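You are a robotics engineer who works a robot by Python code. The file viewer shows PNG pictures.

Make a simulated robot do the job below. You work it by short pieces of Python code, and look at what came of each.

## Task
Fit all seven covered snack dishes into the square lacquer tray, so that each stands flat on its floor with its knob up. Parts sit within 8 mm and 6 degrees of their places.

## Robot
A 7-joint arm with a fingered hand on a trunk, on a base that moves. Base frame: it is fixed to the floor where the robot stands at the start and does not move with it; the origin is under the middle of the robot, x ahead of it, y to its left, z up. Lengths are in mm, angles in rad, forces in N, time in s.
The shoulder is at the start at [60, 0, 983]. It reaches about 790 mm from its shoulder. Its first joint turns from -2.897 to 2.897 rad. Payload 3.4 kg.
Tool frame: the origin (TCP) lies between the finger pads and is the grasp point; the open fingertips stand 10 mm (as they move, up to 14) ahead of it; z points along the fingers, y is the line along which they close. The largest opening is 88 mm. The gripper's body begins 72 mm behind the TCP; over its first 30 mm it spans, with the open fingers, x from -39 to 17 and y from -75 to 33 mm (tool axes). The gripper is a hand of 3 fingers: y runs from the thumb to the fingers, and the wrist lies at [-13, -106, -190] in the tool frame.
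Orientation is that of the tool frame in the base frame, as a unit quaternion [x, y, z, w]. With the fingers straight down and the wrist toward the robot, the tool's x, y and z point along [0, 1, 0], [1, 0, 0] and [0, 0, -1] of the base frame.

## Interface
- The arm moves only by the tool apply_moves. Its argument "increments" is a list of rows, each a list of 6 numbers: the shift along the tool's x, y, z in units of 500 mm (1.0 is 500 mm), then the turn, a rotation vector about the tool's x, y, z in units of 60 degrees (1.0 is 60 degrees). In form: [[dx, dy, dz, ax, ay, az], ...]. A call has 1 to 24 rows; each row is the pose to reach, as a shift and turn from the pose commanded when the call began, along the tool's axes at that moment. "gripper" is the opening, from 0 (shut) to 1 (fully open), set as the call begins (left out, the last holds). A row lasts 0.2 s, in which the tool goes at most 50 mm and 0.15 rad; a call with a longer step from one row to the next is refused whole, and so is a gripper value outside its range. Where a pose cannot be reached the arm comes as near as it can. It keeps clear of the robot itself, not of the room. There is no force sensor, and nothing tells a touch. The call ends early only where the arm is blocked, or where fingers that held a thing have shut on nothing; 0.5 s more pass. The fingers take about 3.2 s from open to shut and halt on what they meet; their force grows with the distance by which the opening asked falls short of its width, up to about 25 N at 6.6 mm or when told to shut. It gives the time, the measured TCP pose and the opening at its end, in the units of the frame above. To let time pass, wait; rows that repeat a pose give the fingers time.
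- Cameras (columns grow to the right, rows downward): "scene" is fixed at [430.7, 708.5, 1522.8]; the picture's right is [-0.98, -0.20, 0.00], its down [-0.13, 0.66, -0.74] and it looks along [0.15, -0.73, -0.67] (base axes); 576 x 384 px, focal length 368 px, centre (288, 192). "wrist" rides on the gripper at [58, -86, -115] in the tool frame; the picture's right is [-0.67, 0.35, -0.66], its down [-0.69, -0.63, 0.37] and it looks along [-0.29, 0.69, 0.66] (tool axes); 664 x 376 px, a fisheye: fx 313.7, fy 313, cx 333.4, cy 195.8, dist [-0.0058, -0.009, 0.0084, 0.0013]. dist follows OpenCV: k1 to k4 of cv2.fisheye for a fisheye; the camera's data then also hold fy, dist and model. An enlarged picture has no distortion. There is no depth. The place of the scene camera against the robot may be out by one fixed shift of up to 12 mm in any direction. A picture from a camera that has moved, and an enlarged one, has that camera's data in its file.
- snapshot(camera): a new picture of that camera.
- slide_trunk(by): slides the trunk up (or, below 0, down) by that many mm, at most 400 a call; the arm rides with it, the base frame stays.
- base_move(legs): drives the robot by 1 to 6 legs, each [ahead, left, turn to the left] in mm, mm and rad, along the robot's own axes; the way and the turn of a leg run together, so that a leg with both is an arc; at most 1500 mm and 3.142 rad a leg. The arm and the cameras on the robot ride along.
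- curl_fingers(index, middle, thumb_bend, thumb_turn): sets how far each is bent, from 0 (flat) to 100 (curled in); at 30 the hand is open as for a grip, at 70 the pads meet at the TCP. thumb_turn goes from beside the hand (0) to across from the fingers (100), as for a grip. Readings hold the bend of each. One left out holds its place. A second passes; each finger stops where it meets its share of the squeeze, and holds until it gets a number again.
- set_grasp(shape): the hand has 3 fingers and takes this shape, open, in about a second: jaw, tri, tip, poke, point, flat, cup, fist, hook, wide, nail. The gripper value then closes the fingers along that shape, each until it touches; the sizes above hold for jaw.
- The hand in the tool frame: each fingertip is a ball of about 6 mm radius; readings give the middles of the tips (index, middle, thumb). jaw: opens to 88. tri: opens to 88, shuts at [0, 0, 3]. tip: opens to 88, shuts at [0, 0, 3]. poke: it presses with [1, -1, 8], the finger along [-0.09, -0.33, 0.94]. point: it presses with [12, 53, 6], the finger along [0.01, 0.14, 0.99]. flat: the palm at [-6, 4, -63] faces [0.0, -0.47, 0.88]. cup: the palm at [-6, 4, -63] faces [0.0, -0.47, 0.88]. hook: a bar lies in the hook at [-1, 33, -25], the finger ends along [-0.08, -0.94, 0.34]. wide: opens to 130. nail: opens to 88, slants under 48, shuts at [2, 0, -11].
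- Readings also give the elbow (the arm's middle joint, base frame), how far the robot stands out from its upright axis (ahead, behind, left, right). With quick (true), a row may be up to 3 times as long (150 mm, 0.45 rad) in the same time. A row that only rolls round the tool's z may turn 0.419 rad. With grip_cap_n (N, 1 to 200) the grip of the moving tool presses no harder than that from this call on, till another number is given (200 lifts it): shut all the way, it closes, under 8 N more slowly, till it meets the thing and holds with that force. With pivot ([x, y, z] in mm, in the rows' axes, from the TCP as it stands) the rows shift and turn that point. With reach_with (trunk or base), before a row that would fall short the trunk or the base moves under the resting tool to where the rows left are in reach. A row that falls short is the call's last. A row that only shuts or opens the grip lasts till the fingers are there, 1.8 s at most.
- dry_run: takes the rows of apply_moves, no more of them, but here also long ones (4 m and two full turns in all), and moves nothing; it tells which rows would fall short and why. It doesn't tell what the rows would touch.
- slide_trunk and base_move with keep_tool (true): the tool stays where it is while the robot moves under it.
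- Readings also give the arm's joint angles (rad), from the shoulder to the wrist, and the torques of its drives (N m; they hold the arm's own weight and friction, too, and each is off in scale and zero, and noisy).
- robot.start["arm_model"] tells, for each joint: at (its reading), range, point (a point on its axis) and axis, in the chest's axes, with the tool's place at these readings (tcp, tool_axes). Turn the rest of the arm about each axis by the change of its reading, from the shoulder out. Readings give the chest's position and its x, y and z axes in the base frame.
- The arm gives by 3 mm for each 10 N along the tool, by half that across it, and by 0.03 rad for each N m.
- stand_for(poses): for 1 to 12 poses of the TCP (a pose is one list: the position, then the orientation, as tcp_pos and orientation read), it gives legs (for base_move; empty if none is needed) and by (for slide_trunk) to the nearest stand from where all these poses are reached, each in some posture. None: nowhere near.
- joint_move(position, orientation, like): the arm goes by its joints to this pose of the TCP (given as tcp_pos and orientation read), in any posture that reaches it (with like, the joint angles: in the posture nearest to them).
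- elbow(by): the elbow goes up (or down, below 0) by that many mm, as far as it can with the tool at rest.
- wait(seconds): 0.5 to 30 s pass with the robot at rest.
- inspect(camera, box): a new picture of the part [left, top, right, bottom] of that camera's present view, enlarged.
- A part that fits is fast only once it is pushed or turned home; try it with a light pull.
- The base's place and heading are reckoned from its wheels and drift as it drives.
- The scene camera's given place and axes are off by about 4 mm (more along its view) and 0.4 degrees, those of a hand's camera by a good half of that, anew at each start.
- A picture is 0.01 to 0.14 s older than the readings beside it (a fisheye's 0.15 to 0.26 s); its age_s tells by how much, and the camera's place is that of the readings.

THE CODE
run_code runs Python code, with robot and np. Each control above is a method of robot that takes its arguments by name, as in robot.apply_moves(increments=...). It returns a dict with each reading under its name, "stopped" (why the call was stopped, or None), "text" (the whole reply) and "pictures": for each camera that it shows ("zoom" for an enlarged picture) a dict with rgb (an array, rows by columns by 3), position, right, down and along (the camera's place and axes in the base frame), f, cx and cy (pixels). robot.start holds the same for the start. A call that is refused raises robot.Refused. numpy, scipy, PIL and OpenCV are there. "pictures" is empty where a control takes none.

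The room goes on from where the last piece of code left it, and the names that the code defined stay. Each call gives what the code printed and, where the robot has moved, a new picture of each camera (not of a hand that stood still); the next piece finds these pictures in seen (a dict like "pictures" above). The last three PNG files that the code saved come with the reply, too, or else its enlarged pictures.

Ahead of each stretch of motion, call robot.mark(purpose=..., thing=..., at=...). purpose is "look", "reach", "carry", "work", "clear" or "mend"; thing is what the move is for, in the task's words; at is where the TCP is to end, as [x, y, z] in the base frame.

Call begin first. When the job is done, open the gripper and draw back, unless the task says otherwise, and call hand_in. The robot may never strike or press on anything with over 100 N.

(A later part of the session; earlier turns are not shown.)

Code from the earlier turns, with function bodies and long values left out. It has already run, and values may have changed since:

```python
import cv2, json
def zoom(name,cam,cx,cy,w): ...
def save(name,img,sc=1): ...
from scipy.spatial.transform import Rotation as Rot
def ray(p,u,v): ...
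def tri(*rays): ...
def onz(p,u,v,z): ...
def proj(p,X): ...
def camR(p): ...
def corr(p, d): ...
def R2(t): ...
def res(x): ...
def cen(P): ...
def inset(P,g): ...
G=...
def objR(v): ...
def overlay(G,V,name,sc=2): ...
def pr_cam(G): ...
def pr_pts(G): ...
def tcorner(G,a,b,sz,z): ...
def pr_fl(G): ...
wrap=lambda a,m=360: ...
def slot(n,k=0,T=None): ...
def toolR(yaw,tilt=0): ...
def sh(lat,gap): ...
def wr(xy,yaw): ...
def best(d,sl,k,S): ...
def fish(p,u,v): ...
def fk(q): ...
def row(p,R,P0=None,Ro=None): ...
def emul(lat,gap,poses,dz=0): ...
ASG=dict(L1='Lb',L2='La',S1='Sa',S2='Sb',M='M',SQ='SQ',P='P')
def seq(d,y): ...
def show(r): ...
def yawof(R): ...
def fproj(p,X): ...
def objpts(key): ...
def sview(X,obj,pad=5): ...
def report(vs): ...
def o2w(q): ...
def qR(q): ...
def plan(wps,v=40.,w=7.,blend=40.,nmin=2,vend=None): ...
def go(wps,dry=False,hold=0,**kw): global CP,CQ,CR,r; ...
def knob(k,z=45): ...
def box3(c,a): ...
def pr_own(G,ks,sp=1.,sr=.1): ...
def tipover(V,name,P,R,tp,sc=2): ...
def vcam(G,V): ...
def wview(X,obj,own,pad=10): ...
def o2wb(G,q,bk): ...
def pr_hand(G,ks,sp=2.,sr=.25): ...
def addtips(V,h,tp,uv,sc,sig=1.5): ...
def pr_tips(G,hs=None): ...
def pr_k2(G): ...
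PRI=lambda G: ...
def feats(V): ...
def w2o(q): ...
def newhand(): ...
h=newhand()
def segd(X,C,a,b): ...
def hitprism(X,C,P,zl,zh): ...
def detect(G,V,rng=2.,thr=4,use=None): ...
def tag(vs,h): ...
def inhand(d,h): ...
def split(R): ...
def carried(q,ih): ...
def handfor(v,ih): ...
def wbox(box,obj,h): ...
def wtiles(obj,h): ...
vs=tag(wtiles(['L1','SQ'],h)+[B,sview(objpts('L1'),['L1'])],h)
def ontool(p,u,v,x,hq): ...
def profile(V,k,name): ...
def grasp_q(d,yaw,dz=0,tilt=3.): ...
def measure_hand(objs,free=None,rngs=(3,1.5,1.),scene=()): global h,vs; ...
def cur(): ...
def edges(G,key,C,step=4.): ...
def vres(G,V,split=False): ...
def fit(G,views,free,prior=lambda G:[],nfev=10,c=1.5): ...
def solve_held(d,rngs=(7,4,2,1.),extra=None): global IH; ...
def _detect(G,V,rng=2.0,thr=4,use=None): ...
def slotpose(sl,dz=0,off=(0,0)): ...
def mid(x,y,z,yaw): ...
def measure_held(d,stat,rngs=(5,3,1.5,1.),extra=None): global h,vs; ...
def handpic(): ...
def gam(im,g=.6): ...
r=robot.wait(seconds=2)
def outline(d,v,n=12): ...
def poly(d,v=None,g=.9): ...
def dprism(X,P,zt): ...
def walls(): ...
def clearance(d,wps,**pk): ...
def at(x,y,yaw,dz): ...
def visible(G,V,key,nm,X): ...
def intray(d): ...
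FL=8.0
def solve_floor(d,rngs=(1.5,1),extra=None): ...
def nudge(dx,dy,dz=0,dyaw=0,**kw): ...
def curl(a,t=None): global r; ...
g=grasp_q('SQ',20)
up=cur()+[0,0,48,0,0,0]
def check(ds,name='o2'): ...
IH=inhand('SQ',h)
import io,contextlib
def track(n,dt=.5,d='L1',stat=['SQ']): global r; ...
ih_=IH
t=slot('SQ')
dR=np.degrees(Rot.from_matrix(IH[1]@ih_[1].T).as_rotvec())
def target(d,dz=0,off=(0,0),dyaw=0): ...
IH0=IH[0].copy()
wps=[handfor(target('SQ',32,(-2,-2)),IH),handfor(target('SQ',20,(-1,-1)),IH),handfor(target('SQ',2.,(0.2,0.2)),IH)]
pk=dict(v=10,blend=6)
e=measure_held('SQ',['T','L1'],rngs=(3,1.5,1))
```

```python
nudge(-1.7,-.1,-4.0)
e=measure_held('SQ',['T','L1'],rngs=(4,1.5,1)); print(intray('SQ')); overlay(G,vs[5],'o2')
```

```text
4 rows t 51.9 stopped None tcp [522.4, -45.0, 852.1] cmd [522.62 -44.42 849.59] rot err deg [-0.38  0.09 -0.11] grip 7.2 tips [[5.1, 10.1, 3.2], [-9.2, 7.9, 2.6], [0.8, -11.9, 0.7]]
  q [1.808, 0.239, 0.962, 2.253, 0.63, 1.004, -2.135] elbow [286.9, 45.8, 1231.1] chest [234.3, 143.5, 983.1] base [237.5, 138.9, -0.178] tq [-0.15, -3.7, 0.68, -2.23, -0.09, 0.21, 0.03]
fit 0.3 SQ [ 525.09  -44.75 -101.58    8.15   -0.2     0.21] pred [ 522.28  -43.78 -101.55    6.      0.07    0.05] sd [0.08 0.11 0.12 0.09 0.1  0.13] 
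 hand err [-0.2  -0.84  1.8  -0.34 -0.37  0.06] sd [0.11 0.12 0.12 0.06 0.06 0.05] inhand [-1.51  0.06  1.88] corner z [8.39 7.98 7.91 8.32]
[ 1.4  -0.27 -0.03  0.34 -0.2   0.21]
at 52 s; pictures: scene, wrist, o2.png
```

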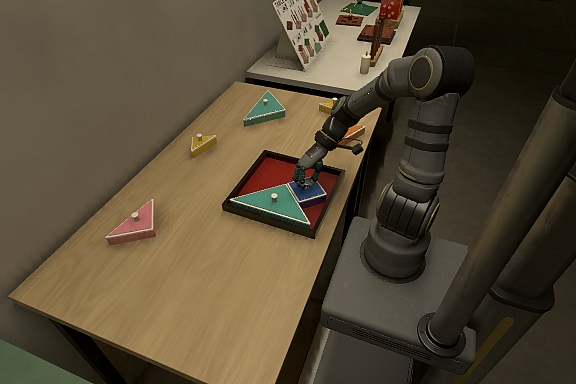

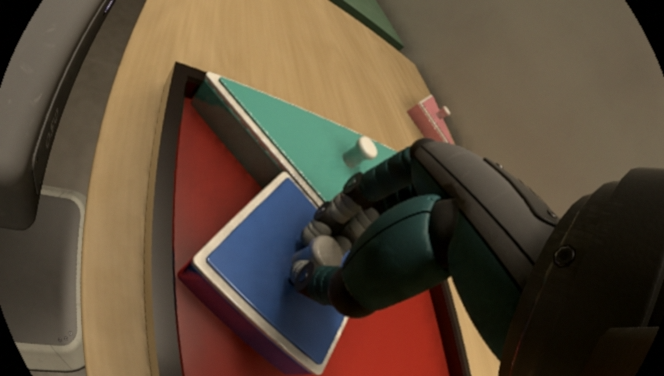

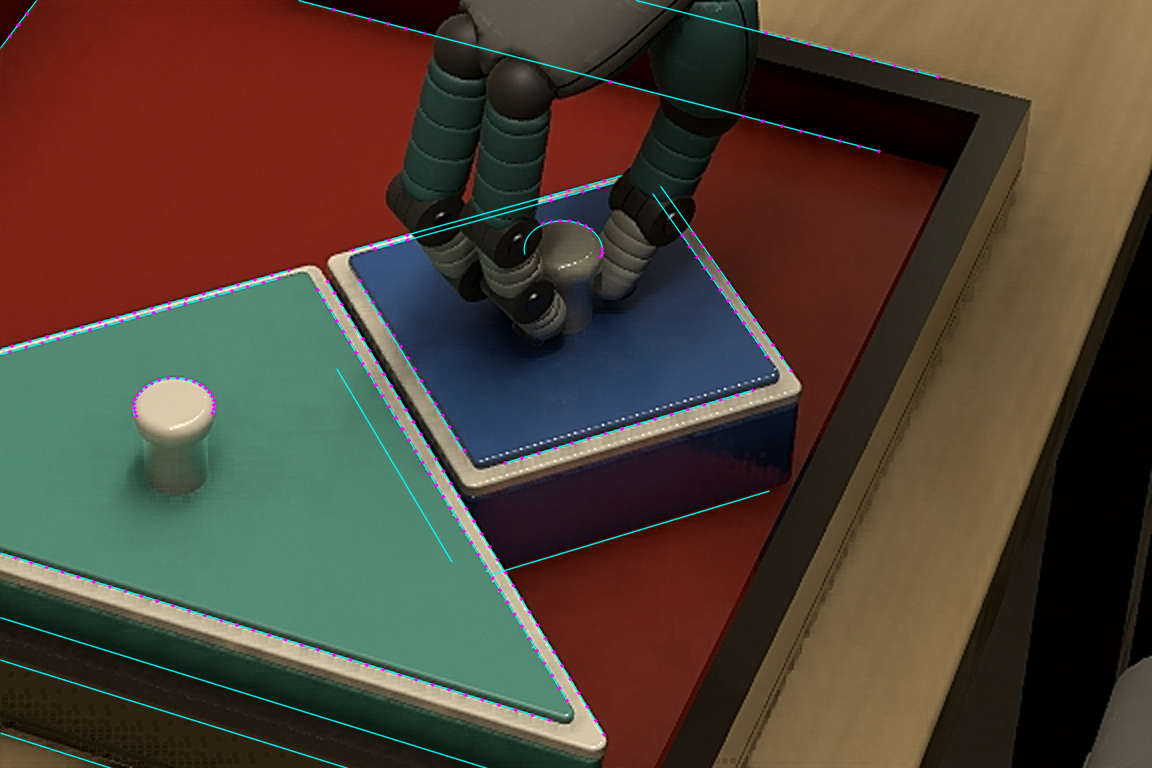

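```python
def release(thing):
    c=cur(); robot.mark(purpose='clear',thing=thing,at=[float(c[0]),float(c[1]),float(c[2]+45)])
    curl(56); assert r['fingertips'][0][1]>17 and r['fingertips'][1][1]>17 and r['fingertips'][2][1]<-18
release('blue square snack dish')
ERR=np.array([.4,.4,-.8,0,-.1,.05]); KOFF=np.array([-2.3,-.6,3.0])
g=grasp_q('M',-12); up=cur()+[0,0,48,0,0,0]
robot.mark(purpose='reach',thing='pink triangular snack dish',at=[float(a) for a in g[:3]])
go([up,grasp_q('M',-12,60),g],v=40,blend=25)
e=measure_hand(['M','S1'],rngs=(5,3,1.5,1)); report(vs); print(inhand('M',h)[0])
sv=check(['L1','SQ']); overlay(G,vs[1],'o1',1.2)
```

```text
t 53.3 stopped None tcp [521.9, -46.0, 850.3] cmd [522.62 -44.42 849.59] rot err deg [-0.28  0.04 -0.11] grip 21.4 tips [[6.0, 21.6, 3.5], [-9.2, 22.5, 1.8], [-0.6, -14.5, 2.6]]
  q [1.806, 0.241, 0.962, 2.255, 0.628, 1.0, -2.135] elbow [289.1, 45.4, 1232.3] chest [234.2, 143.4, 983.0] base [237.5, 138.9, -0.178] tq [-0.2, -3.92, 0.97, -2.87, 0.33, 0.27, -0.03]
  bend [56.0, 56.0, 60.0, 100.0]
Traceback (most recent call last):
  File "code44", line 5, in <module>
    release('blue square snack dish')
    ~~~~~~~^^^^^^^^^^^^^^^^^^^^^^^^^^
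  File "code44", line 4, in release
    curl(56); assert r['fingertips'][0][1]>17 and r['fingertips'][1][1]>17 and r['fingertips'][2][1]<-18
                     ^^^^^^^^^^^^^^^^^^^^^^^^^^^^^^^^^^^^^^^^^^^^^^^^^^^^^^^^^^^^^^^^^^^^^^^^^^^^^^^^^^^
AssertionError
at 53 s; pictures: scene, wrist
```

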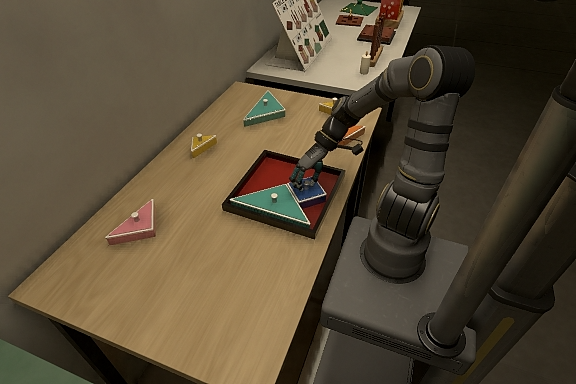

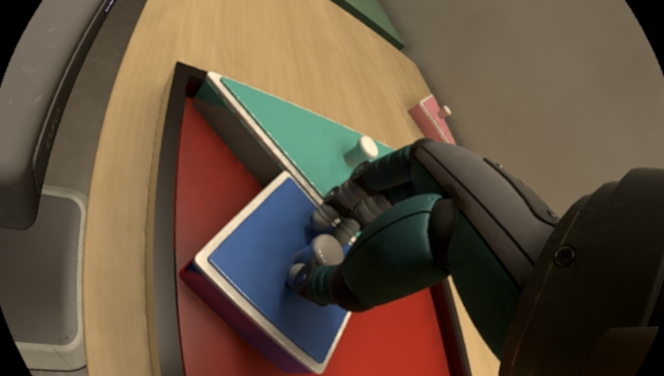

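```python
print(r['text'][:400])
r=robot.curl_fingers(thumb_bend=55); show(r); print(r['bend'])
ERR=np.array([-.2,-.8,1.,-.3,-.3,0]); e=measure_hand(['SQ','L1','T'],{'SQ':[0,1,2]},scene=['SQ']); print(intray('SQ'),inhand('SQ',h)[0]); overlay(G,vs[5],'o2'); save('o1',gam(handpic()['rgb']))
```

```text
t: 53.3
tcp_pos: [521.9, -46.0, 850.3]
orientation: [0.418, 0.907, 0.044, 0.007]
grip_width: 21.4
shape: fingers
bend: [56.0, 56.0, 60.0, 100.0]
fingertips: [[6.0, 21.6, 3.5], [-9.2, 22.5, 1.8], [-0.6, -14.5, 2.6]]
joint angles: [1.806, 0.241, 0.962, 2.255, 0.628, 1.0, -2.135]
joint torques: [-0.2, -3.92, 0.97, -2.87, 0.33, 0.27, -0.03]
elbow: [289.1, 45.4, 1232.3]
trunk travel left (down, up): [-
t 54.8 stopped None tcp [521.9, -46.0, 850.2] cmd [522.62 -44.42 849.59] rot err deg [-0.28  0.04 -0.11] grip 31.8 tips [[4.8, 22.5, 4.1], [-9.2, 20.4, 3.1], [-1.3, -25.5, -0.2]]
  q [1.806, 0.241, 0.962, 2.255, 0.628, 1.0, -2.135] elbow [289.1, 45.4, 1232.3] chest [234.2, 143.4, 983.0] base [237.5, 138.9, -0.178] tq [0.37, -3.78, 1.21, -3.03, 0.4, 0.36, -0.03]
[55.0, 56.0, 50.0, 100.0]
fit 0.3 hand err [-0.55 -0.76  0.65 -0.31 -0.36  0.16] sd [0.11 0.09 0.12 0.06 0.04 0.05]
[ 1.47 -0.23 -0.05  0.34 -0.2   0.21] [-1.81  0.46  0.76]
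at 55 s; pictures: scene, wrist, o2.png, o1.png
```

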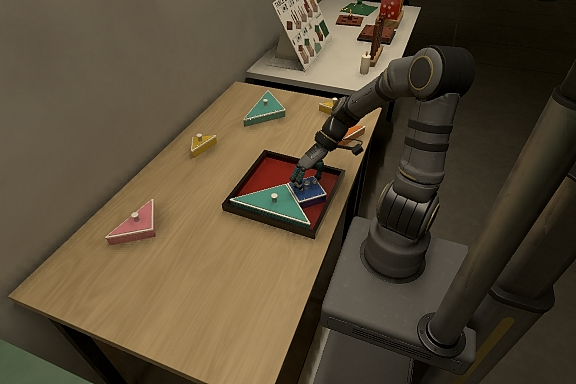

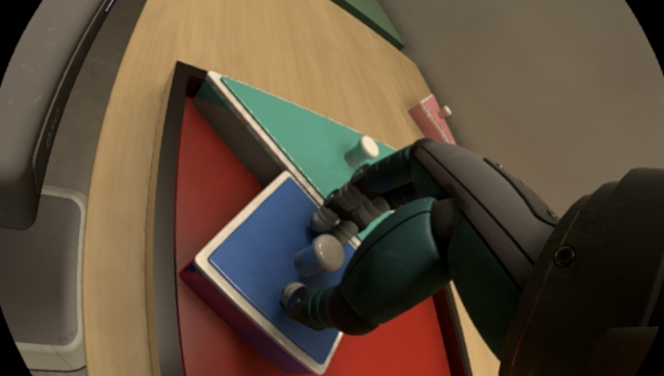

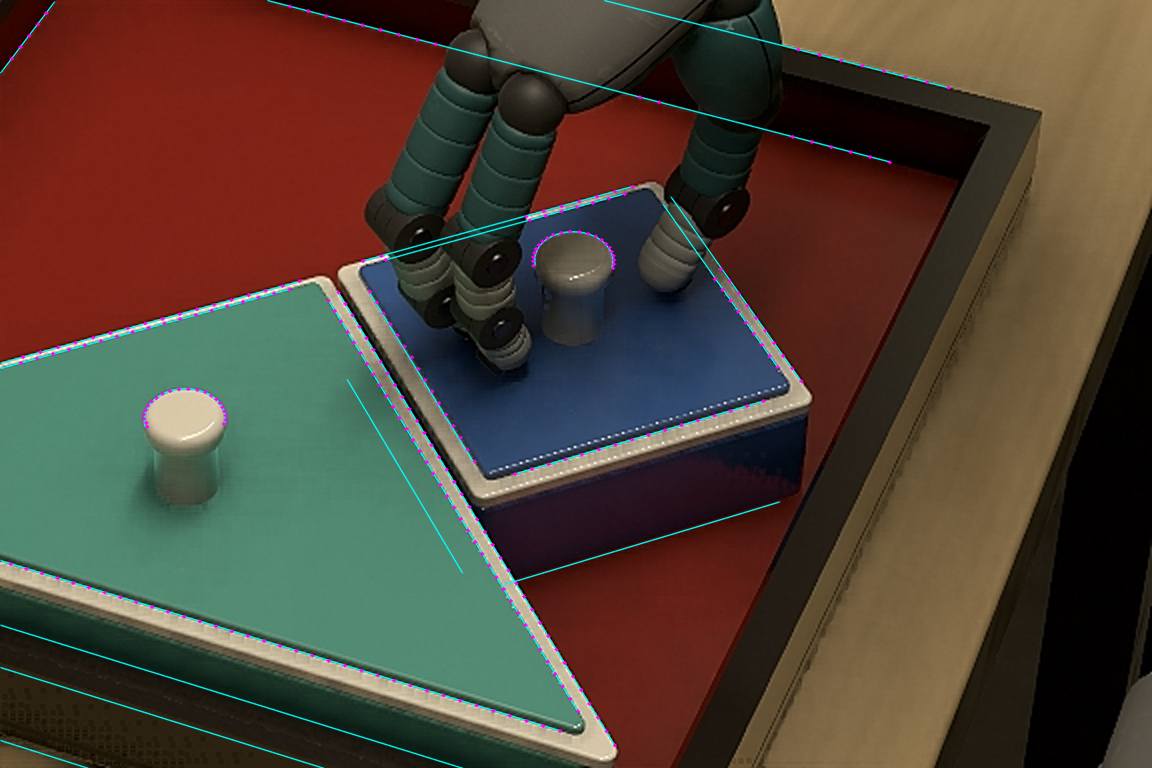

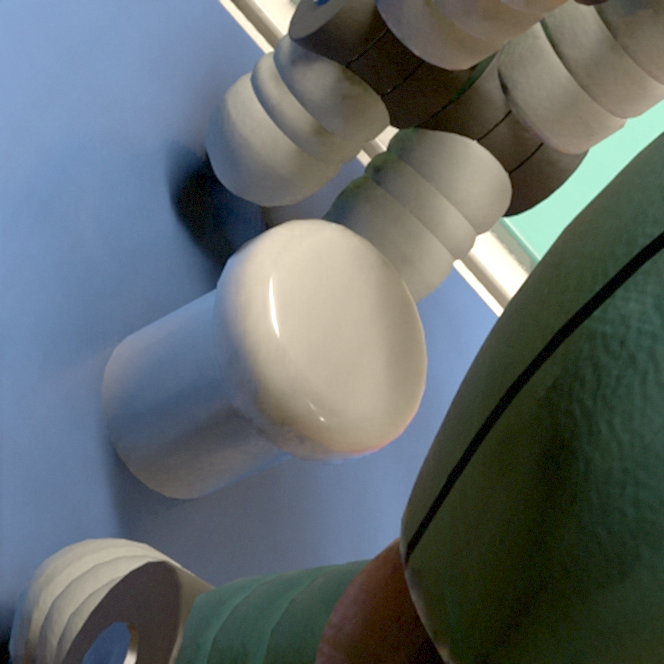

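```python
ERR=np.array([.4,.4,-1.,0,-.1,.05]); KOFF=np.array([-2.3,-.6,4.3])
g=grasp_q('M',-12,tilt=2); up=cur()+[0,0,48,0,0,0]
robot.mark(purpose='reach',thing='pink triangular snack dish',at=[float(a) for a in g[:3]])
go([up,grasp_q('M',-12,60,tilt=2),g],v=40,blend=25,gripper=.36); print(r['bend'],r['shape'])
e=measure_hand(['M','S1'],rngs=(5,3,1.5,1)); report(vs); print(inhand('M',h)[0])
sv=check(['L1','SQ']); overlay(G,vs[1],'o1',1.2)
```

```text
17 rows t 59.4 stopped None tcp [930.4, 145.7, 846.0] cmd [929.18 148.56 847.35] rot err deg [-0.47 -0.11 -0.36] grip 30.8 tips [[4.8, 22.5, 4.1], [-9.2, 20.4, 3.1], [0.3, -22.6, 2.4]]
  q [-0.222, 0.894, 0.012, 1.072, -0.354, 0.538, 0.511] elbow [518.4, 142.1, 1119.1] chest [235.7, 142.9, 983.6] base [237.5, 138.9, -0.178] tq [0.4, -13.5, -0.03, -4.47, -0.06, -0.46, 0.01]
[55.0, 56.0, 56.0, 100.0] jaw
fit 0.65 hand err [ 3.68 -0.83 -2.38 -0.26  0.04  0.01] sd [0.17 0.1  0.27 0.11 0.14 0.15]
wrist M.lt1:-0.13(14) M.rt1:0.10(15) M.lb2:-0.12(10) M.bb2:0.12(7)
wrist M.lt1:-0.10(5) M.rt1:0.11(3) M.lb2:0.08(15) M.bb2:0.12(6) M.kn:0.09(12)
wrist M.lt1:-0.10(5) M.rt1:0.13(5) M.kn:0.06(16)
wrist M.lt1:-0.13(3) M.rt1:0.11(3)
wrist M.bb2:0.01(7)
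[-1.8  -4.03  3.5 ]
check 0.27 tray moved [-0.09  0.02 -0.01] [0.13 0.49 0.09] {'L1': array([0.61, 0.09, 0.06]), 'SQ': array([ 1.45, -0.48,  0.08])}
at 59 s; pictures: scene, wrist, o2.png, o1.png
```

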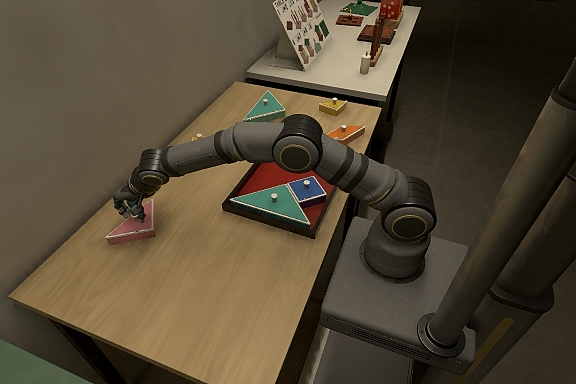

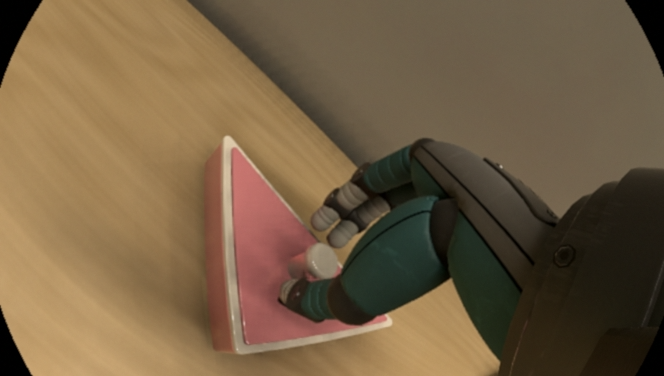

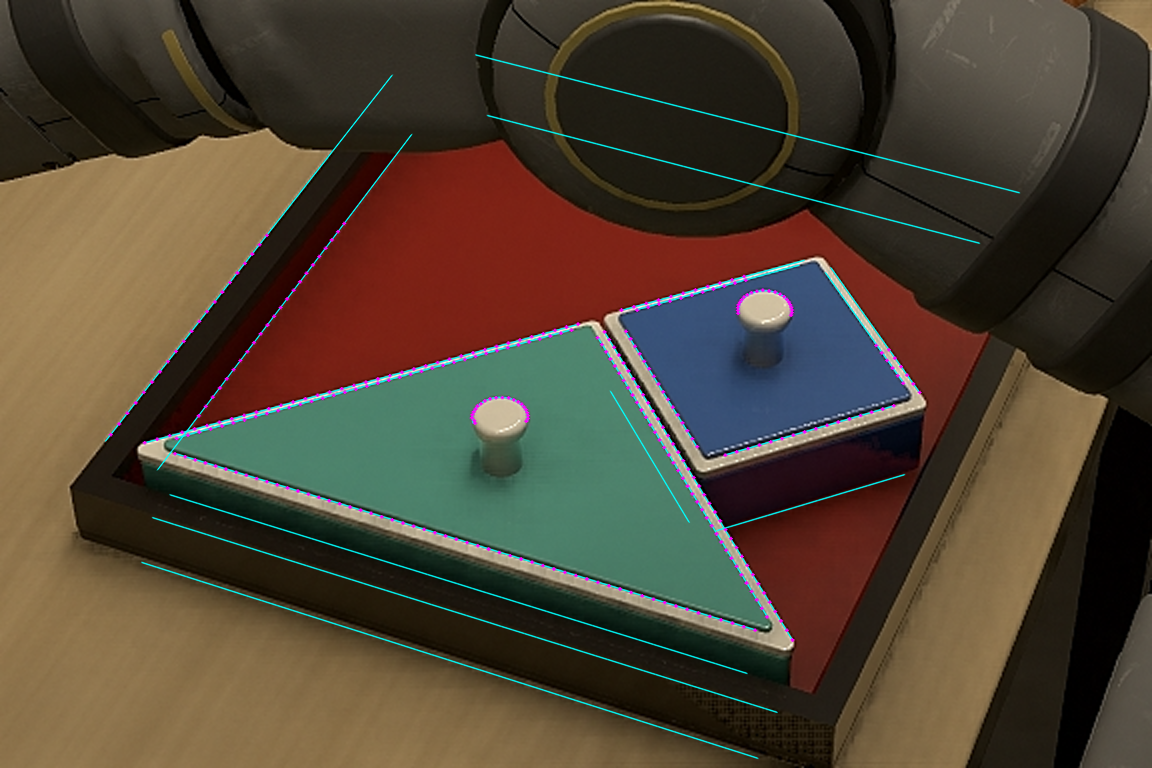

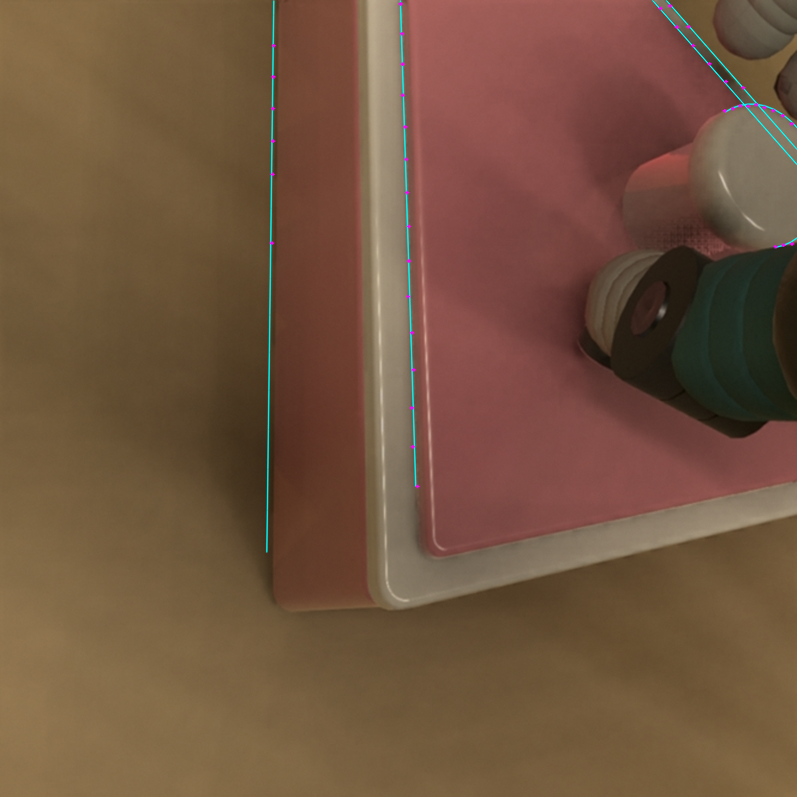

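```python
def centre(d,want=(-2.3,-.6,4.9),gain=1.):
    q=cur(); q[:3]+=gain*qR(G[h])@(inhand(d,h)[0]-np.array(want)); go([q],v=4)
ERR=e.copy(); centre('M')
e=measure_hand(['M'],rngs=(4,2,1)); IH=inhand('M',h); print(IH[0]); ERR=e.copy(); IH0=np.array([-2.3,-.6,IH[0][2]])
curl(67); track(2,.7,'M',[])
overlay(G,vs[5],'o2')
```

```text
3 rows t 60.3 stopped None tcp [927.5, 146.1, 848.4] cmd [925.89 149.79 848.63] rot err deg [-0.47 -0.11 -0.36] grip 30.8 tips [[4.8, 22.5, 4.1], [-9.2, 20.4, 3.1], [0.3, -22.6, 2.4]]
  q [-0.223, 0.874, 0.009, 1.1, -0.356, 0.529, 0.517] elbow [513.6, 140.4, 1127.7] chest [235.7, 142.9, 983.6] base [237.5, 138.9, -0.178] tq [-0.25, -13.31, -0.22, -4.48, -0.11, -0.46, 0.05]
fit 0.59 hand err [ 3.31 -2.24 -2.48 -0.28  0.01  0.03] sd [0.16 0.1  0.25 0.11 0.14 0.15]
[-0.84 -0.53  4.81]
t 62.6 stopped None tcp [927.2, 147.2, 848.6] cmd [925.89 149.79 848.63] rot err deg [-0.3   0.03 -0.35] grip 6.5 tips [[4.4, 10.6, 3.7], [-11.0, 10.2, 4.2], [-1.0, -9.7, 2.6]]
  q [-0.227, 0.869, 0.007, 1.107, -0.356, 0.527, 0.518] elbow [514.5, 143.0, 1128.6] chest [235.8, 142.9, 983.6] base [237.5, 138.9, -0.178] tq [0.2, -14.2, 0.08, -5.33, -0.08, -0.53, 0.01]
  bend [65.0, 66.0, 66.0, 100.0]
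63.3 [67.0, 67.0, 68.0, 100.0] [[6.3, 7.4, 4.1], [-7.6, 8.9, 3.7], [-0.1, -12.2, 3.9]] 6.1 [927.78 149.44 166.9   -0.14   0.5   -0.52] [-1.23 -1.02  4.63]
64.0 [62.0, 65.0, 65.0, 100.0] [[1.9, 14.3, 3.0], [-12.9, 11.0, 2.7], [0.7, -8.6, 0.7]] 7.9 [930.62 147.72 158.26   1.8    1.51   2.62] [-2.    0.84  3.31]
at 64 s; pictures: scene, wrist, o1.png, o2.png
```

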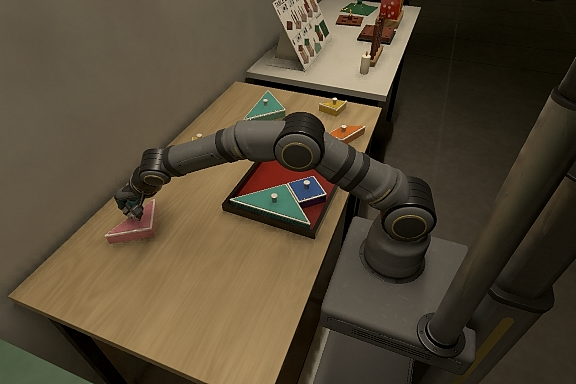

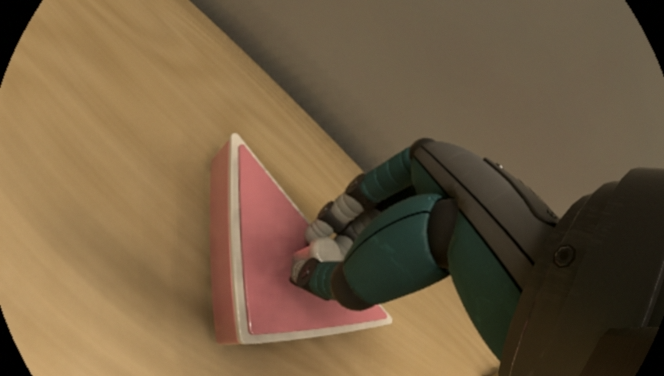

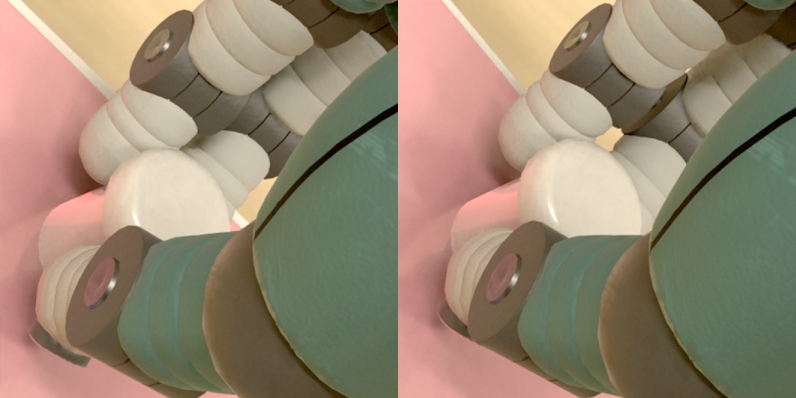

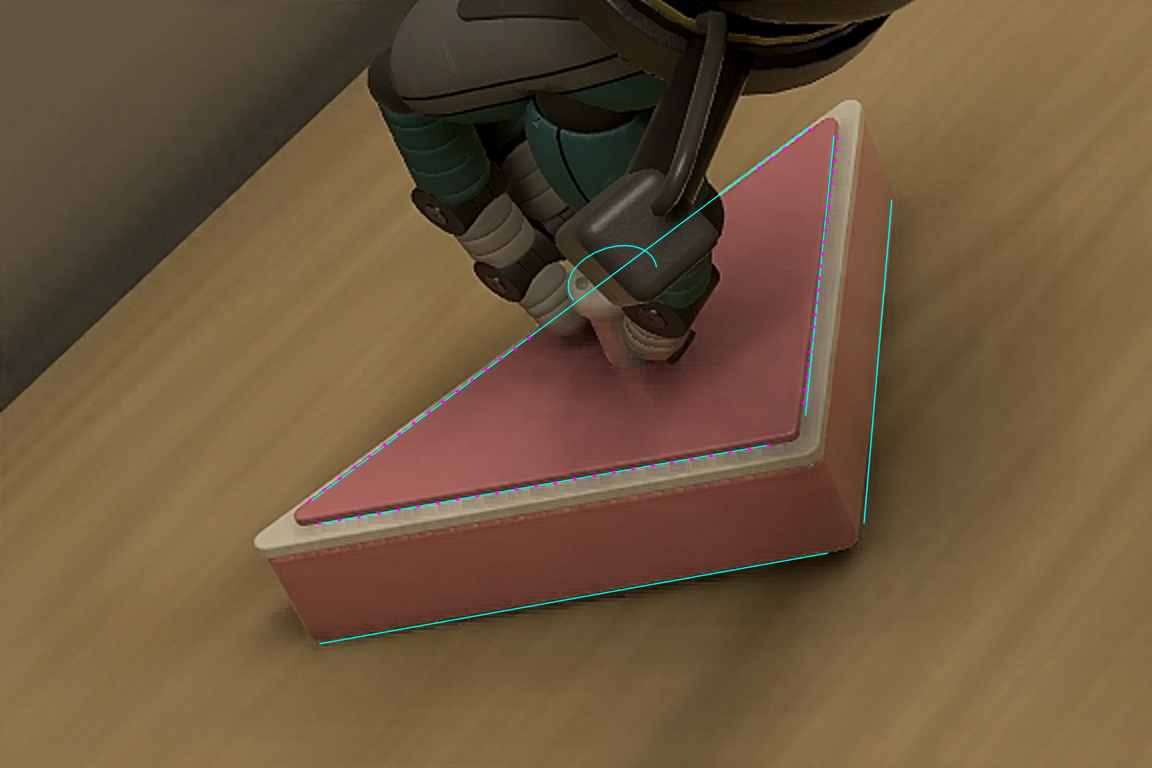

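```python
track(4,.5,'M',[])
```

```text
64.5 [66.0, 67.0, 65.0, 100.0] [[5.7, 10.4, 3.4], [-10.1, 9.4, 3.4], [0.0, -10.2, 1.1]] 6.0 [929.94 148.51 160.9    1.05   0.26   1.54] [-2.2   0.8   3.46]
65.0 [66.0, 67.0, 65.0, 100.0] [[5.7, 10.4, 3.4], [-10.1, 9.4, 3.4], [0.0, -10.2, 1.1]] 6.0 [929.74 148.65 161.03   1.29   0.28   1.44] [-1.98  0.61  3.4 ]
65.5 [66.0, 67.0, 65.0, 100.0] [[5.7, 10.4, 3.4], [-10.1, 9.4, 3.4], [0.0, -10.2, 1.1]] 6.0 [929.75 148.65 161.     1.27   0.27   1.44] [-1.95  0.61  3.41]
66.0 [66.0, 67.0, 65.0, 100.0] [[5.7, 10.4, 3.4], [-10.1, 9.4, 3.4], [0.0, -10.2, 1.1]] 6.0 [929.76 148.64 161.01   1.25   0.26   1.43] [-1.97  0.61  3.43]
at 66 s; pictures: scene, wrist, o1.png
```

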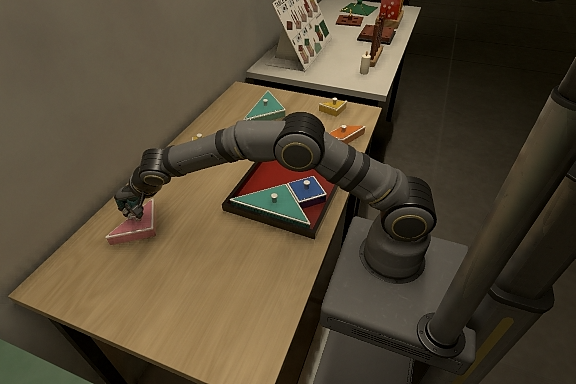

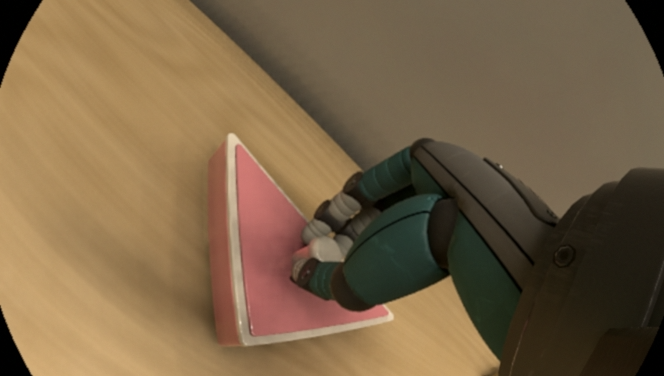

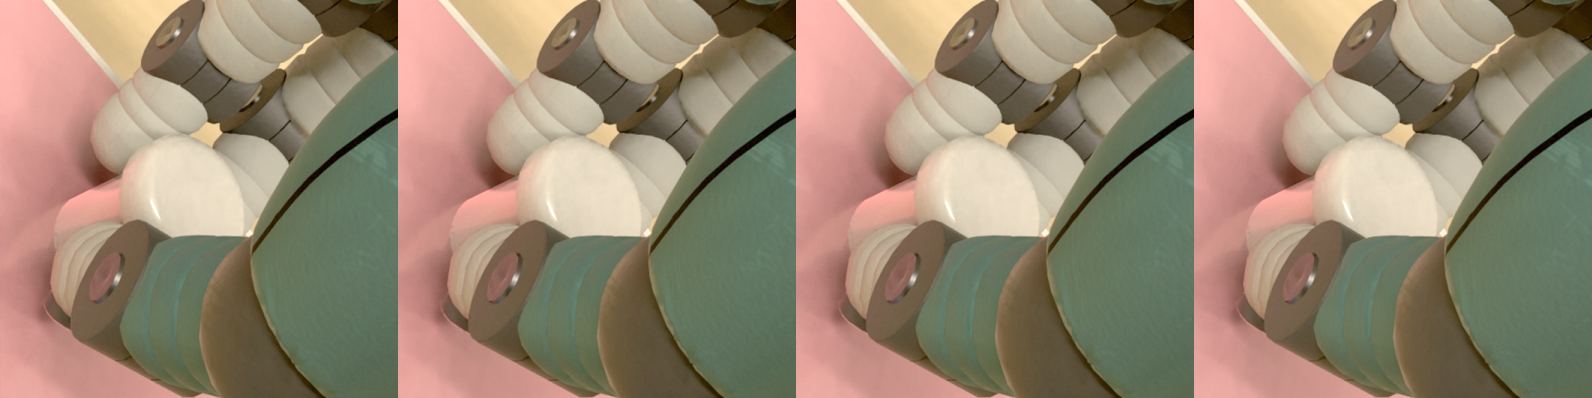

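```python
def lift_and_carry(d,thing,stat,off,via=(),hgt=80,stat0=(),hov=40,v=35):
    global IH0,e
    IH0=IH[0].copy(); ih_=IH; t=slot(ASG[d]); robot.mark(purpose='carry',thing=thing,at=[float(t[0]),float(t[1]),853.])
    go([cur()+[0,0,8,0,0,0]],v=6); print(r['bend'])
    measure_held(d,list(stat0)); dR=np.degrees(Rot.from_matrix(IH[1]@ih_[1].T).as_rotvec()); print(IH[0]-ih_[0],dR)
    if G[d][3]>4 and abs(dR).max()<4 and not r['stopped']: carry(d,stat,off,via,hgt,hov,v)
    overlay(G,vs[5],'o2'); save('o1',gam(handpic()['rgb']))
def carry(d,stat,off,via=(),hgt=80,hov=40,v=35):
    global e
    p=G[d].copy(); tg=target(d,hgt-FL,off)
    wps=[at(p[0],p[1],p[2],hgt)]+[at(x,y,p[2]+f*(tg[2]-p[2]),hgt) for x,y,f in via]+[handfor(tg,IH),handfor(target(d,hov,off),IH)]; pk=dict(v=v,blend=35)
    if clearance(d,wps,**pk)>5:
        go(wps,**pk); print(r['bend'])
        if not r['stopped']: e=measure_held(d,stat,rngs=(6,3,1.5,1)); print(intray(d)); report(vs)
ERR=np.array([1.,-.8,-1.,-.3,-.15,0])
lift_and_carry('M','pink triangular snack dish',['T','L1','SQ'],(-1,-1),v=40)
```

```text
4 rows t 67.2 stopped None tcp [927.9, 147.0, 856.5] cmd [925.89 149.79 856.63] rot err deg [-0.3   0.03 -0.35] grip 6.0 tips [[5.7, 10.4, 3.4], [-10.1, 9.4, 3.4], [0.0, -10.2, 1.1]]
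  q [-0.222, 0.859, 0.014, 1.096, -0.351, 0.548, 0.508] elbow [511.3, 143.3, 1129.2] chest [235.8, 142.9, 983.6] base [237.5, 138.9, -0.178] tq [0.03, -13.57, 0.26, -5.67, -0.05, -0.51, -0.03]
[66.0, 67.0, 65.0, 100.0]
fit 0.36 M [928.84 149.88 160.94  11.76   0.24   1.53] pred [928.22 149.45 160.99  10.9    0.28   1.5 ] sd [0.56 0.66 0.17 0.81 0.2  0.22] 
 hand err [ 1.52 -0.44 -0.24 -0.31 -0.26 -0.14] sd [0.55 0.6  0.66 0.13 0.16 0.18] inhand [-1.88  0.7   3.34] corner z [13.24 11.44 10.66]
[ 0.09  0.08 -0.08] [0.19 0.04 0.04]
L1:81 L1:81 L1:79 L1:73 L1:61 L1:49 L1:41 L1:40 L1:39 kL1:29 kL1:22 kL1:18 kL1:18 kSQ:18 kSQ:18 kSQ:18 SQ:18 SQ:9
18 rows t 72.1 stopped None tcp [482.4, -120.1, 894.8] cmd [ 481.87 -119.77  893.62] rot err deg [-0.43  0.14 -0.19] grip 6.1 tips [[5.7, 10.4, 3.4], [-10.1, 9.4, 3.4], [0.0, -10.2, 1.1]]
  q [1.489, 0.202, 0.435, 2.016, 0.597, 1.279, -2.206] elbow [302.6, 47.5, 1233.5] chest [235.0, 142.0, 984.4] base [237.5, 138.9, -0.178] tq [-0.14, -6.31, 0.82, -3.72, 0.55, 0.4, 0.0]
[66.0, 67.0, 65.0, 100.0]
fit 0.27 M [ 485.87 -119.03 -146.63   48.83   -0.46    0.64] pred [ 486.53 -120.05 -146.56   48.      0.      0.  ] sd [0.06 0.16 0.09 0.11 0.14 0.21] 
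 hand err [-0.15 -0.54  0.28 -0.09 -0.25  0.27] sd [0.07 0.07 0.1  0.02 0.04 0.03] inhand [-1.63  1.55  3.84] corner z [49.59 48.5  48.41]
[-1.85 -0.13 -0.07 41.02 -0.46  0.64]
wrist M.lt1:-0.05(15) M.rt1:0.01(15) M.lb2:-0.07(11) L1.lt1:0.02(32) L1.lb2:-0.04(37) L1.kn:-0.52(3) SQ.lt0:0.02(10) SQ.lt1:-0.04(12) SQ.lt2:0.08(10) SQ.rt2:-0.06(9) SQ.kn:-0.12(22)
wrist M.lb2:-0.06(13) T.to2:-0.03(16)
wrist T.to2:0.09(31)
wrist M.lt1:-0.02(4) M.rt1:0.01(4) T.to3:-0.02(4) T.tf3:0.02(4) L1.lt0:0.09(37) L1.rt0:-0.10(37) L1.lt1:0.03(30) L1.lb2:-0.05(15) L1.kn:0.02(22) SQ.lt0:0.00(10) SQ.lt1:-0.09(9) SQ.kn:-0.14(20)
wrist 
scene M.lt0:-0.07(7) M.lb1:-0.01(37) M.lb2:0.15(24) M.kn:0.27(3) T.to2:-0.01(19) T.tf2:0.05(25) L1.lt0:-0.06(6) L1.rt0:-0.03(6) L1.lt2:0.03(17) L1.rt2:-0.05(16) L1.kn:-0.04(9) SQ.lt0:-0.03(16) SQ.rt0:-0.02(16) SQ.lb1:0.09(16) SQ.lb2:-0.01(16) SQ.lt3:0.15(16) SQ.rt3:0.07(16) SQ.kn:-0.01(22)
at 72 s; pictures: scene, wrist, o2.png, o1.png
```

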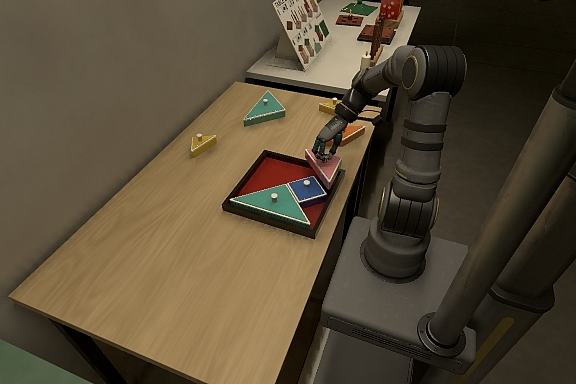

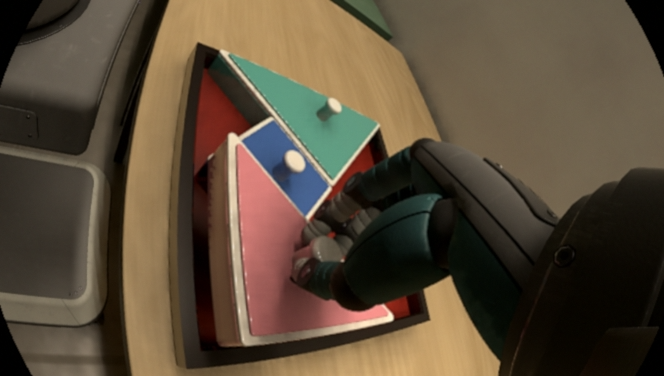

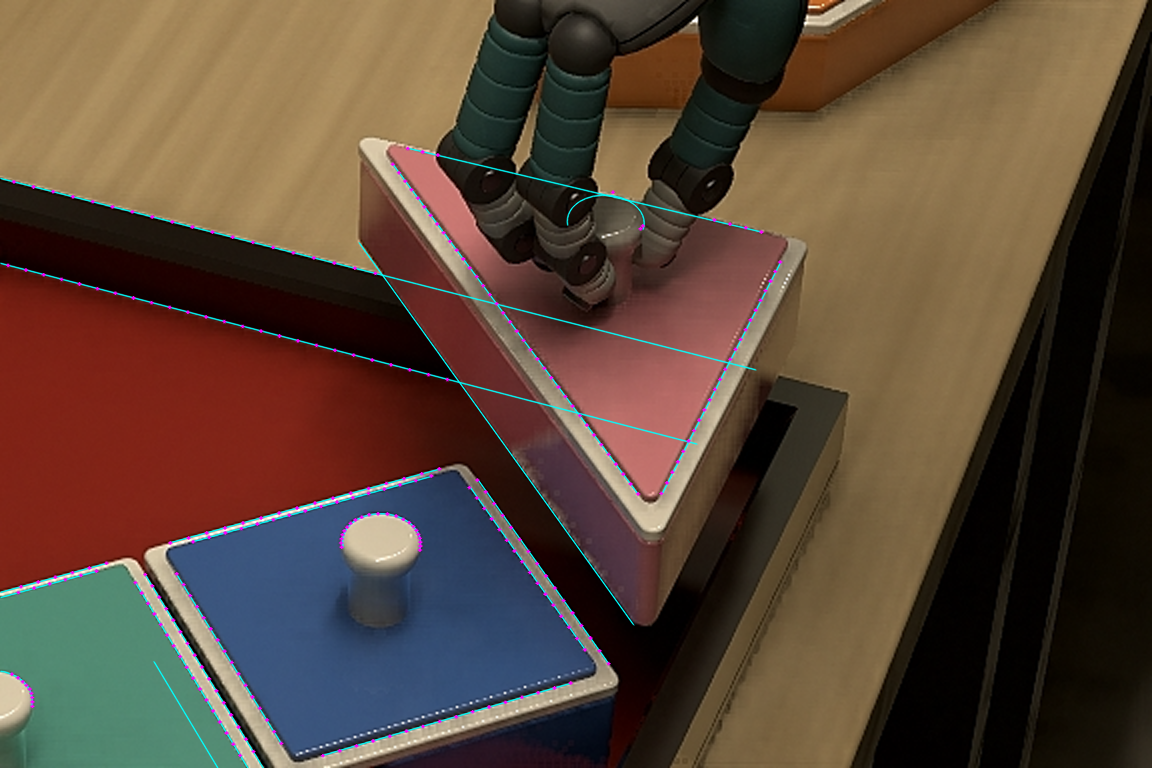

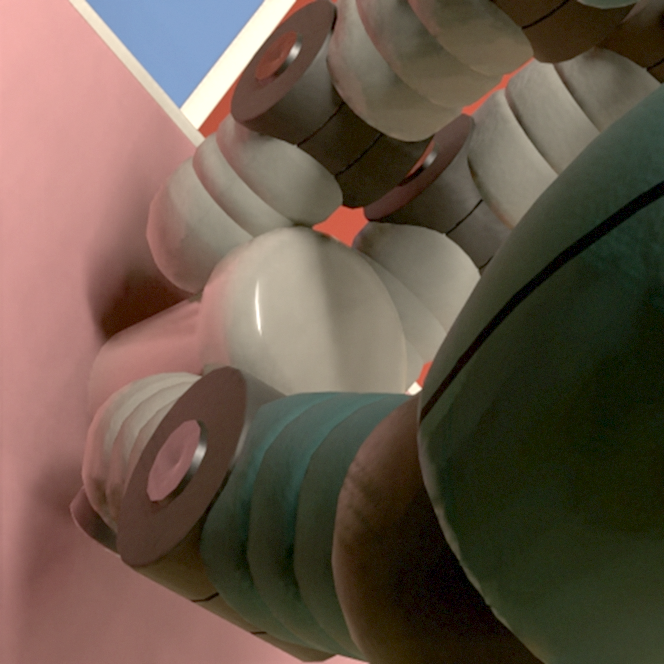

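```python
def down(d,stat,pts,v=9):
    global ERR,IH0,e
    ERR=e.copy(); IH0=IH[0].copy()
    wps=[handfor(target(d,dz,off),IH) for dz,off in pts]; pk=dict(v=v,blend=5); clearance(d,wps,**pk); go(wps,**pk)
    e=measure_held(d,stat,rngs=(4,2,1,1)); o=intray(d); print('offset',o); return o
ST=['T','L1','SQ']
o=down('M',ST,[(33,(-.7,-.5)),(19,(0,0))])
if abs(o[:2]).max()<2.5 and abs(o[4:]).max()<1.2:
    o=down('M',ST,[(14,(.2,.2)),(-.3,(0,0))])
overlay(G,vs[5],'o2')
```

```text
SQ:8 SQ:5 SQ:4 SQ:3 T:3 T:2
6 rows t 73.7 stopped None tcp [483.6, -118.1, 873.6] cmd [ 483.66 -120.06  871.76] rot err deg [-0.1   0.04 -0.26] grip 6.1 tips [[5.7, 10.4, 3.4], [-10.1, 9.4, 3.4], [0.0, -10.2, 1.1]]
  q [1.482, 0.26, 0.429, 2.033, 0.602, 1.225, -2.243] elbow [301.1, 32.6, 1225.6] chest [235.0, 142.0, 984.4] base [237.5, 138.9, -0.178] tq [-0.18, -6.65, 0.92, -3.63, 0.53, 0.42, 0.01]
fit 0.28 M [ 488.32 -118.28 -146.68   27.73    0.08    0.05] pred [ 487.71 -119.27 -146.56   27.     -0.     -0.  ] sd [0.06 0.15 0.09 0.1  0.14 0.2 ] 
 hand err [ 0.28  0.14  1.27 -0.12 -0.07  0.14] sd [0.06 0.06 0.08 0.02 0.03 0.02] inhand [-1.5   1.86  4.13] corner z [27.73 27.6  27.86]
offset [ 0.4   1.1  -0.12 19.92  0.08  0.05]
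T:1 T:1 T:1 T:1 T:1
5 rows t 75.1 stopped None tcp [483.7, -120.4, 854.1] cmd [ 483.05 -121.05  851.73] rot err deg [-0.12  0.14 -0.38] grip 6.1 tips [[5.7, 10.4, 3.4], [-10.1, 9.4, 3.4], [0.0, -10.2, 1.1]]
  q [1.475, 0.314, 0.421, 2.039, 0.593, 1.176, -2.269] elbow [298.4, 21.6, 1221.9] chest [235.1, 142.0, 984.4] base [237.5, 138.9, -0.178] tq [0.46, -6.92, 0.52, -3.37, 0.27, 0.2, -0.04]
fit 0.3 M [ 488.23 -119.51 -146.67    9.26    0.13    0.39] pred [ 487.71 -119.27 -146.56    7.7    -0.     -0.  ] sd [0.06 0.16 0.09 0.1  0.15 0.21] 
 hand err [ 1.01 -0.17  2.63 -0.29  0.09  0.15] sd [0.06 0.05 0.08 0.02 0.04 0.03] inhand [-1.31  1.76  3.92] corner z [9.51 8.67 9.61]
offset [ 0.56 -0.12 -0.11  1.45  0.13  0.39]
at 75 s; pictures: scene, wrist, o2.png
```

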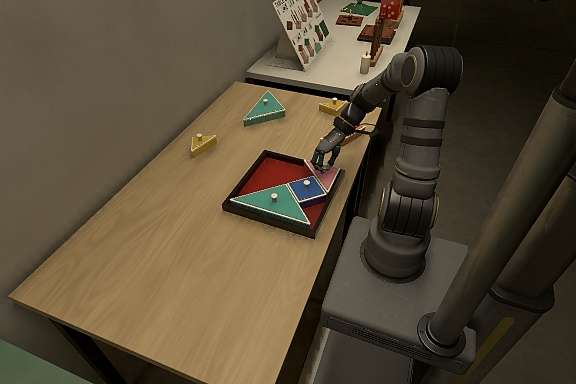

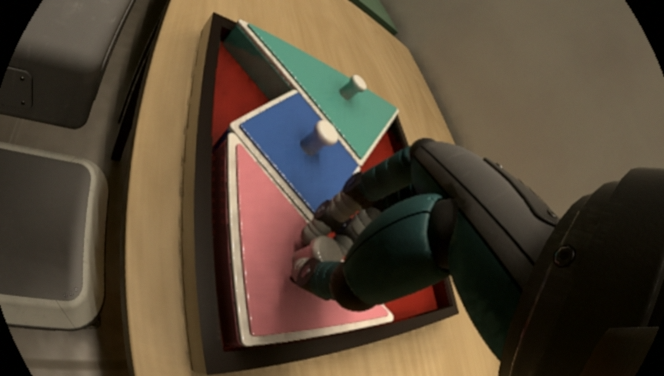

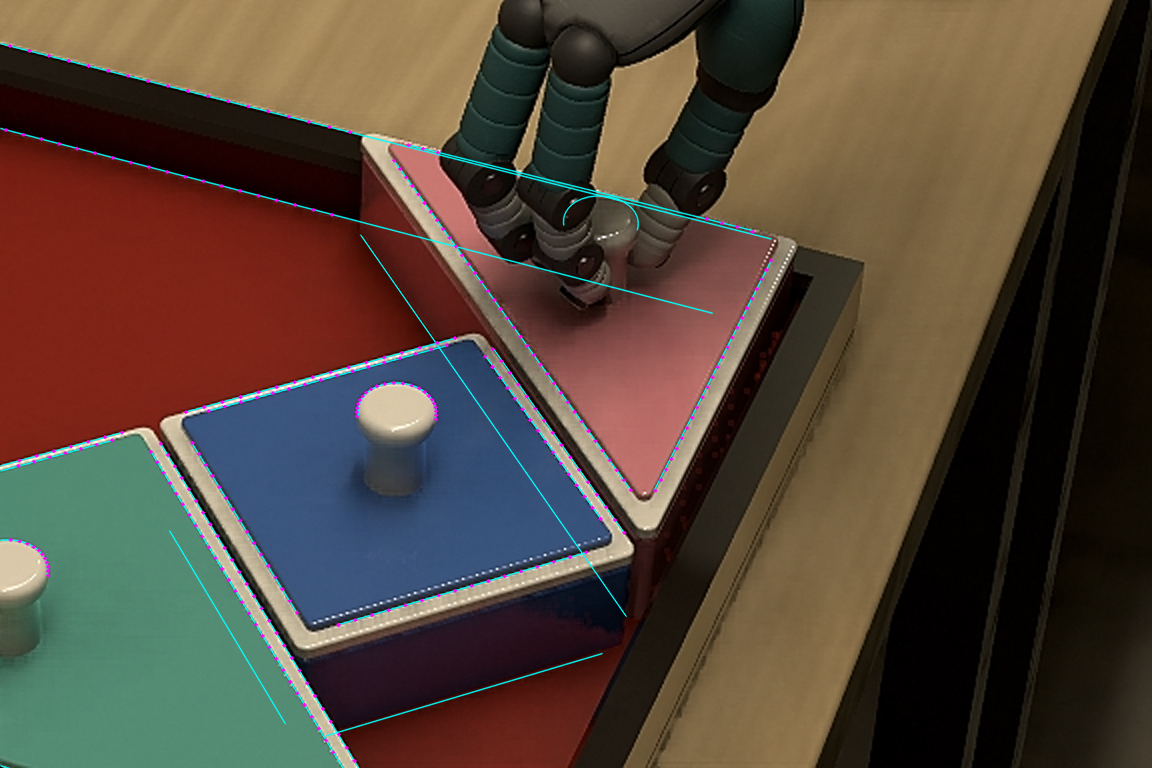

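```python
def release(thing):
    global r
    c=cur(); robot.mark(purpose='clear',thing=thing,at=[float(c[0]),float(c[1]),float(c[2]+45)])
    curl(55)
    if not(r['fingertips'][0][1]>17 and r['fingertips'][1][1]>17 and r['fingertips'][2][1]<-18): r=robot.wait(seconds=.6); show(r)
    assert r['fingertips'][0][1]>17 and r['fingertips'][1][1]>17 and r['fingertips'][2][1]<-18
ERR=e.copy(); release('pink triangular snack dish')
e=measure_hand(['M','SQ','L1','T'],{'M':None},scene=['M']); print(intray('M'))
def wd(xy,yaw,S,z=850): w=np.array(xy[:2])+R2(np.radians(yaw))@[-116,-11]-S; return np.hypot(np.linalg.norm(w),z+184-983)
for lat,gap in[(-110,148),(-140,148),(-170,148),(-100,200)]:
    S=sh(lat,gap); print(lat,gap,S)
    for d in('P','S2','S1','L2'):
        t=target(d); rot=t[2]-G[d][2]
        print('  ',d,round(rot),' '.join(f"{y}:{wd(G[d],y,S):.0f}/{wd(t,y+rot,S):.0f}" for y in range(-60,61,15)))
```

```text
t 76.2 stopped None tcp [483.7, -120.4, 853.8] cmd [ 483.05 -121.05  851.73] rot err deg [-0.02  0.09 -0.49] grip 31.7 tips [[5.2, 23.5, 3.3], [-9.1, 23.3, 3.2], [-1.7, -23.8, 2.1]]
  q [1.475, 0.312, 0.421, 2.04, 0.593, 1.175, -2.269] elbow [298.4, 21.6, 1221.9] chest [235.0, 142.0, 984.4] base [237.5, 138.9, -0.178] tq [0.16, -7.03, 1.01, -3.2, 0.34, 0.37, 0.01]
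  bend [55.0, 55.0, 54.0, 100.0]
fit 0.26 hand err [ 0.92 -0.54  1.01 -0.24  0.01  0.16] sd [0.06 0.05 0.08 0.02 0.04 0.03]
[ 0.63 -0.91  0.05  0.35 -0.16  0.22]
-110 148 [ 247.7  -154.45]
   P -66 -60:178/422 -45:176/398 -30:186/371 -15:206/341 0:232/311 15:262/283 30:292/259 45:320/242 60:345/236
   S2 -33 -60:339/371 -45:345/342 -30:361/312 -15:384/283 0:412/256 15:442/235 30:472/224 45:500/223 60:524/234
   S1 14 -60:588/303 -45:565/274 -30:549/245 -15:542/220 0:544/203 15:555/196 30:574/201 45:599/218 60:628/242
   L2 -3 -60:487/398 -45:478/369 -30:478/343 -15:488/323 0:506/312 15:531/311 30:559/321 45:590/340 60:619/365
-140 148 [ 242.58 -184.01]
   P -66 -60:167/435 -45:160/412 -30:166/386 -15:183/357 0:208/327 15:237/298 30:267/272 45:296/253 60:322/243
   S2 -33 -60:318/390 -45:322/362 -30:337/332 -15:359/302 0:386/275 15:416/252 30:446/237 45:474/233 60:499/241
   S1 14 -60:596/331 -45:572/301 -30:554/272 -15:545/246 0:546/227 15:555/218 30:573/220 45:598/234 60:626/256
   L2 -3 -60:479/417 -45:468/387 -30:466/360 -15:475/339 0:492/325 15:515/322 30:543/329 45:574/346 60:603/370
-170 148 [ 237.47 -213.57]
   P -66 -60:160/449 -45:148/428 -30:149/403 -15:163/374 0:186/345 15:214/315 30:244/288 45:273/266 60:300/254
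   S2 -33 -60:298/410 -45:301/383 -30:313/354 -15:335/324 0:361/295 15:391/271 30:421/253 45:450/246 60:475/251
   S1 14 -60:605/359 -45:580/329 -30:561/300 -15:551/273 0:549/253 15:557/241 30:574/241 45:598/252 60:625/272
   L2 -3 -60:473/437 -45:460/407 -30:457/379 -15:463/356 0:478/341 15:501/335 30:529/340 45:559/354 60:589/377
-100 200 [ 198.16 -135.74]
   P -66 -60:227/466 -45:222/441 -30:229/412 -15:246/383 0:271/353 15:299/325 30:329/303 45:359/289 60:385/285
   S2 -33 -60:382/407 -45:386/378 -30:400/347 -15:421/319 0:448/294 15:477/276 30:508/268 45:536/270 60:562/284
   S1 14 -60:637/318 -45:614/289 -30:599/262 -15:592/241 0:595/229 15:607/228 30:626/239 45:652/259 60:681/285
   L2 -3 -60:540/435 -45:530/407 -30:529/382 -15:539/365 0:556/356 15:580/358 30:608/369 45:639/390 60:668/416
at 76 s; pictures: scene, wrist, 448_zoom.png, 449_zoom.png, 450_zoom.png
```

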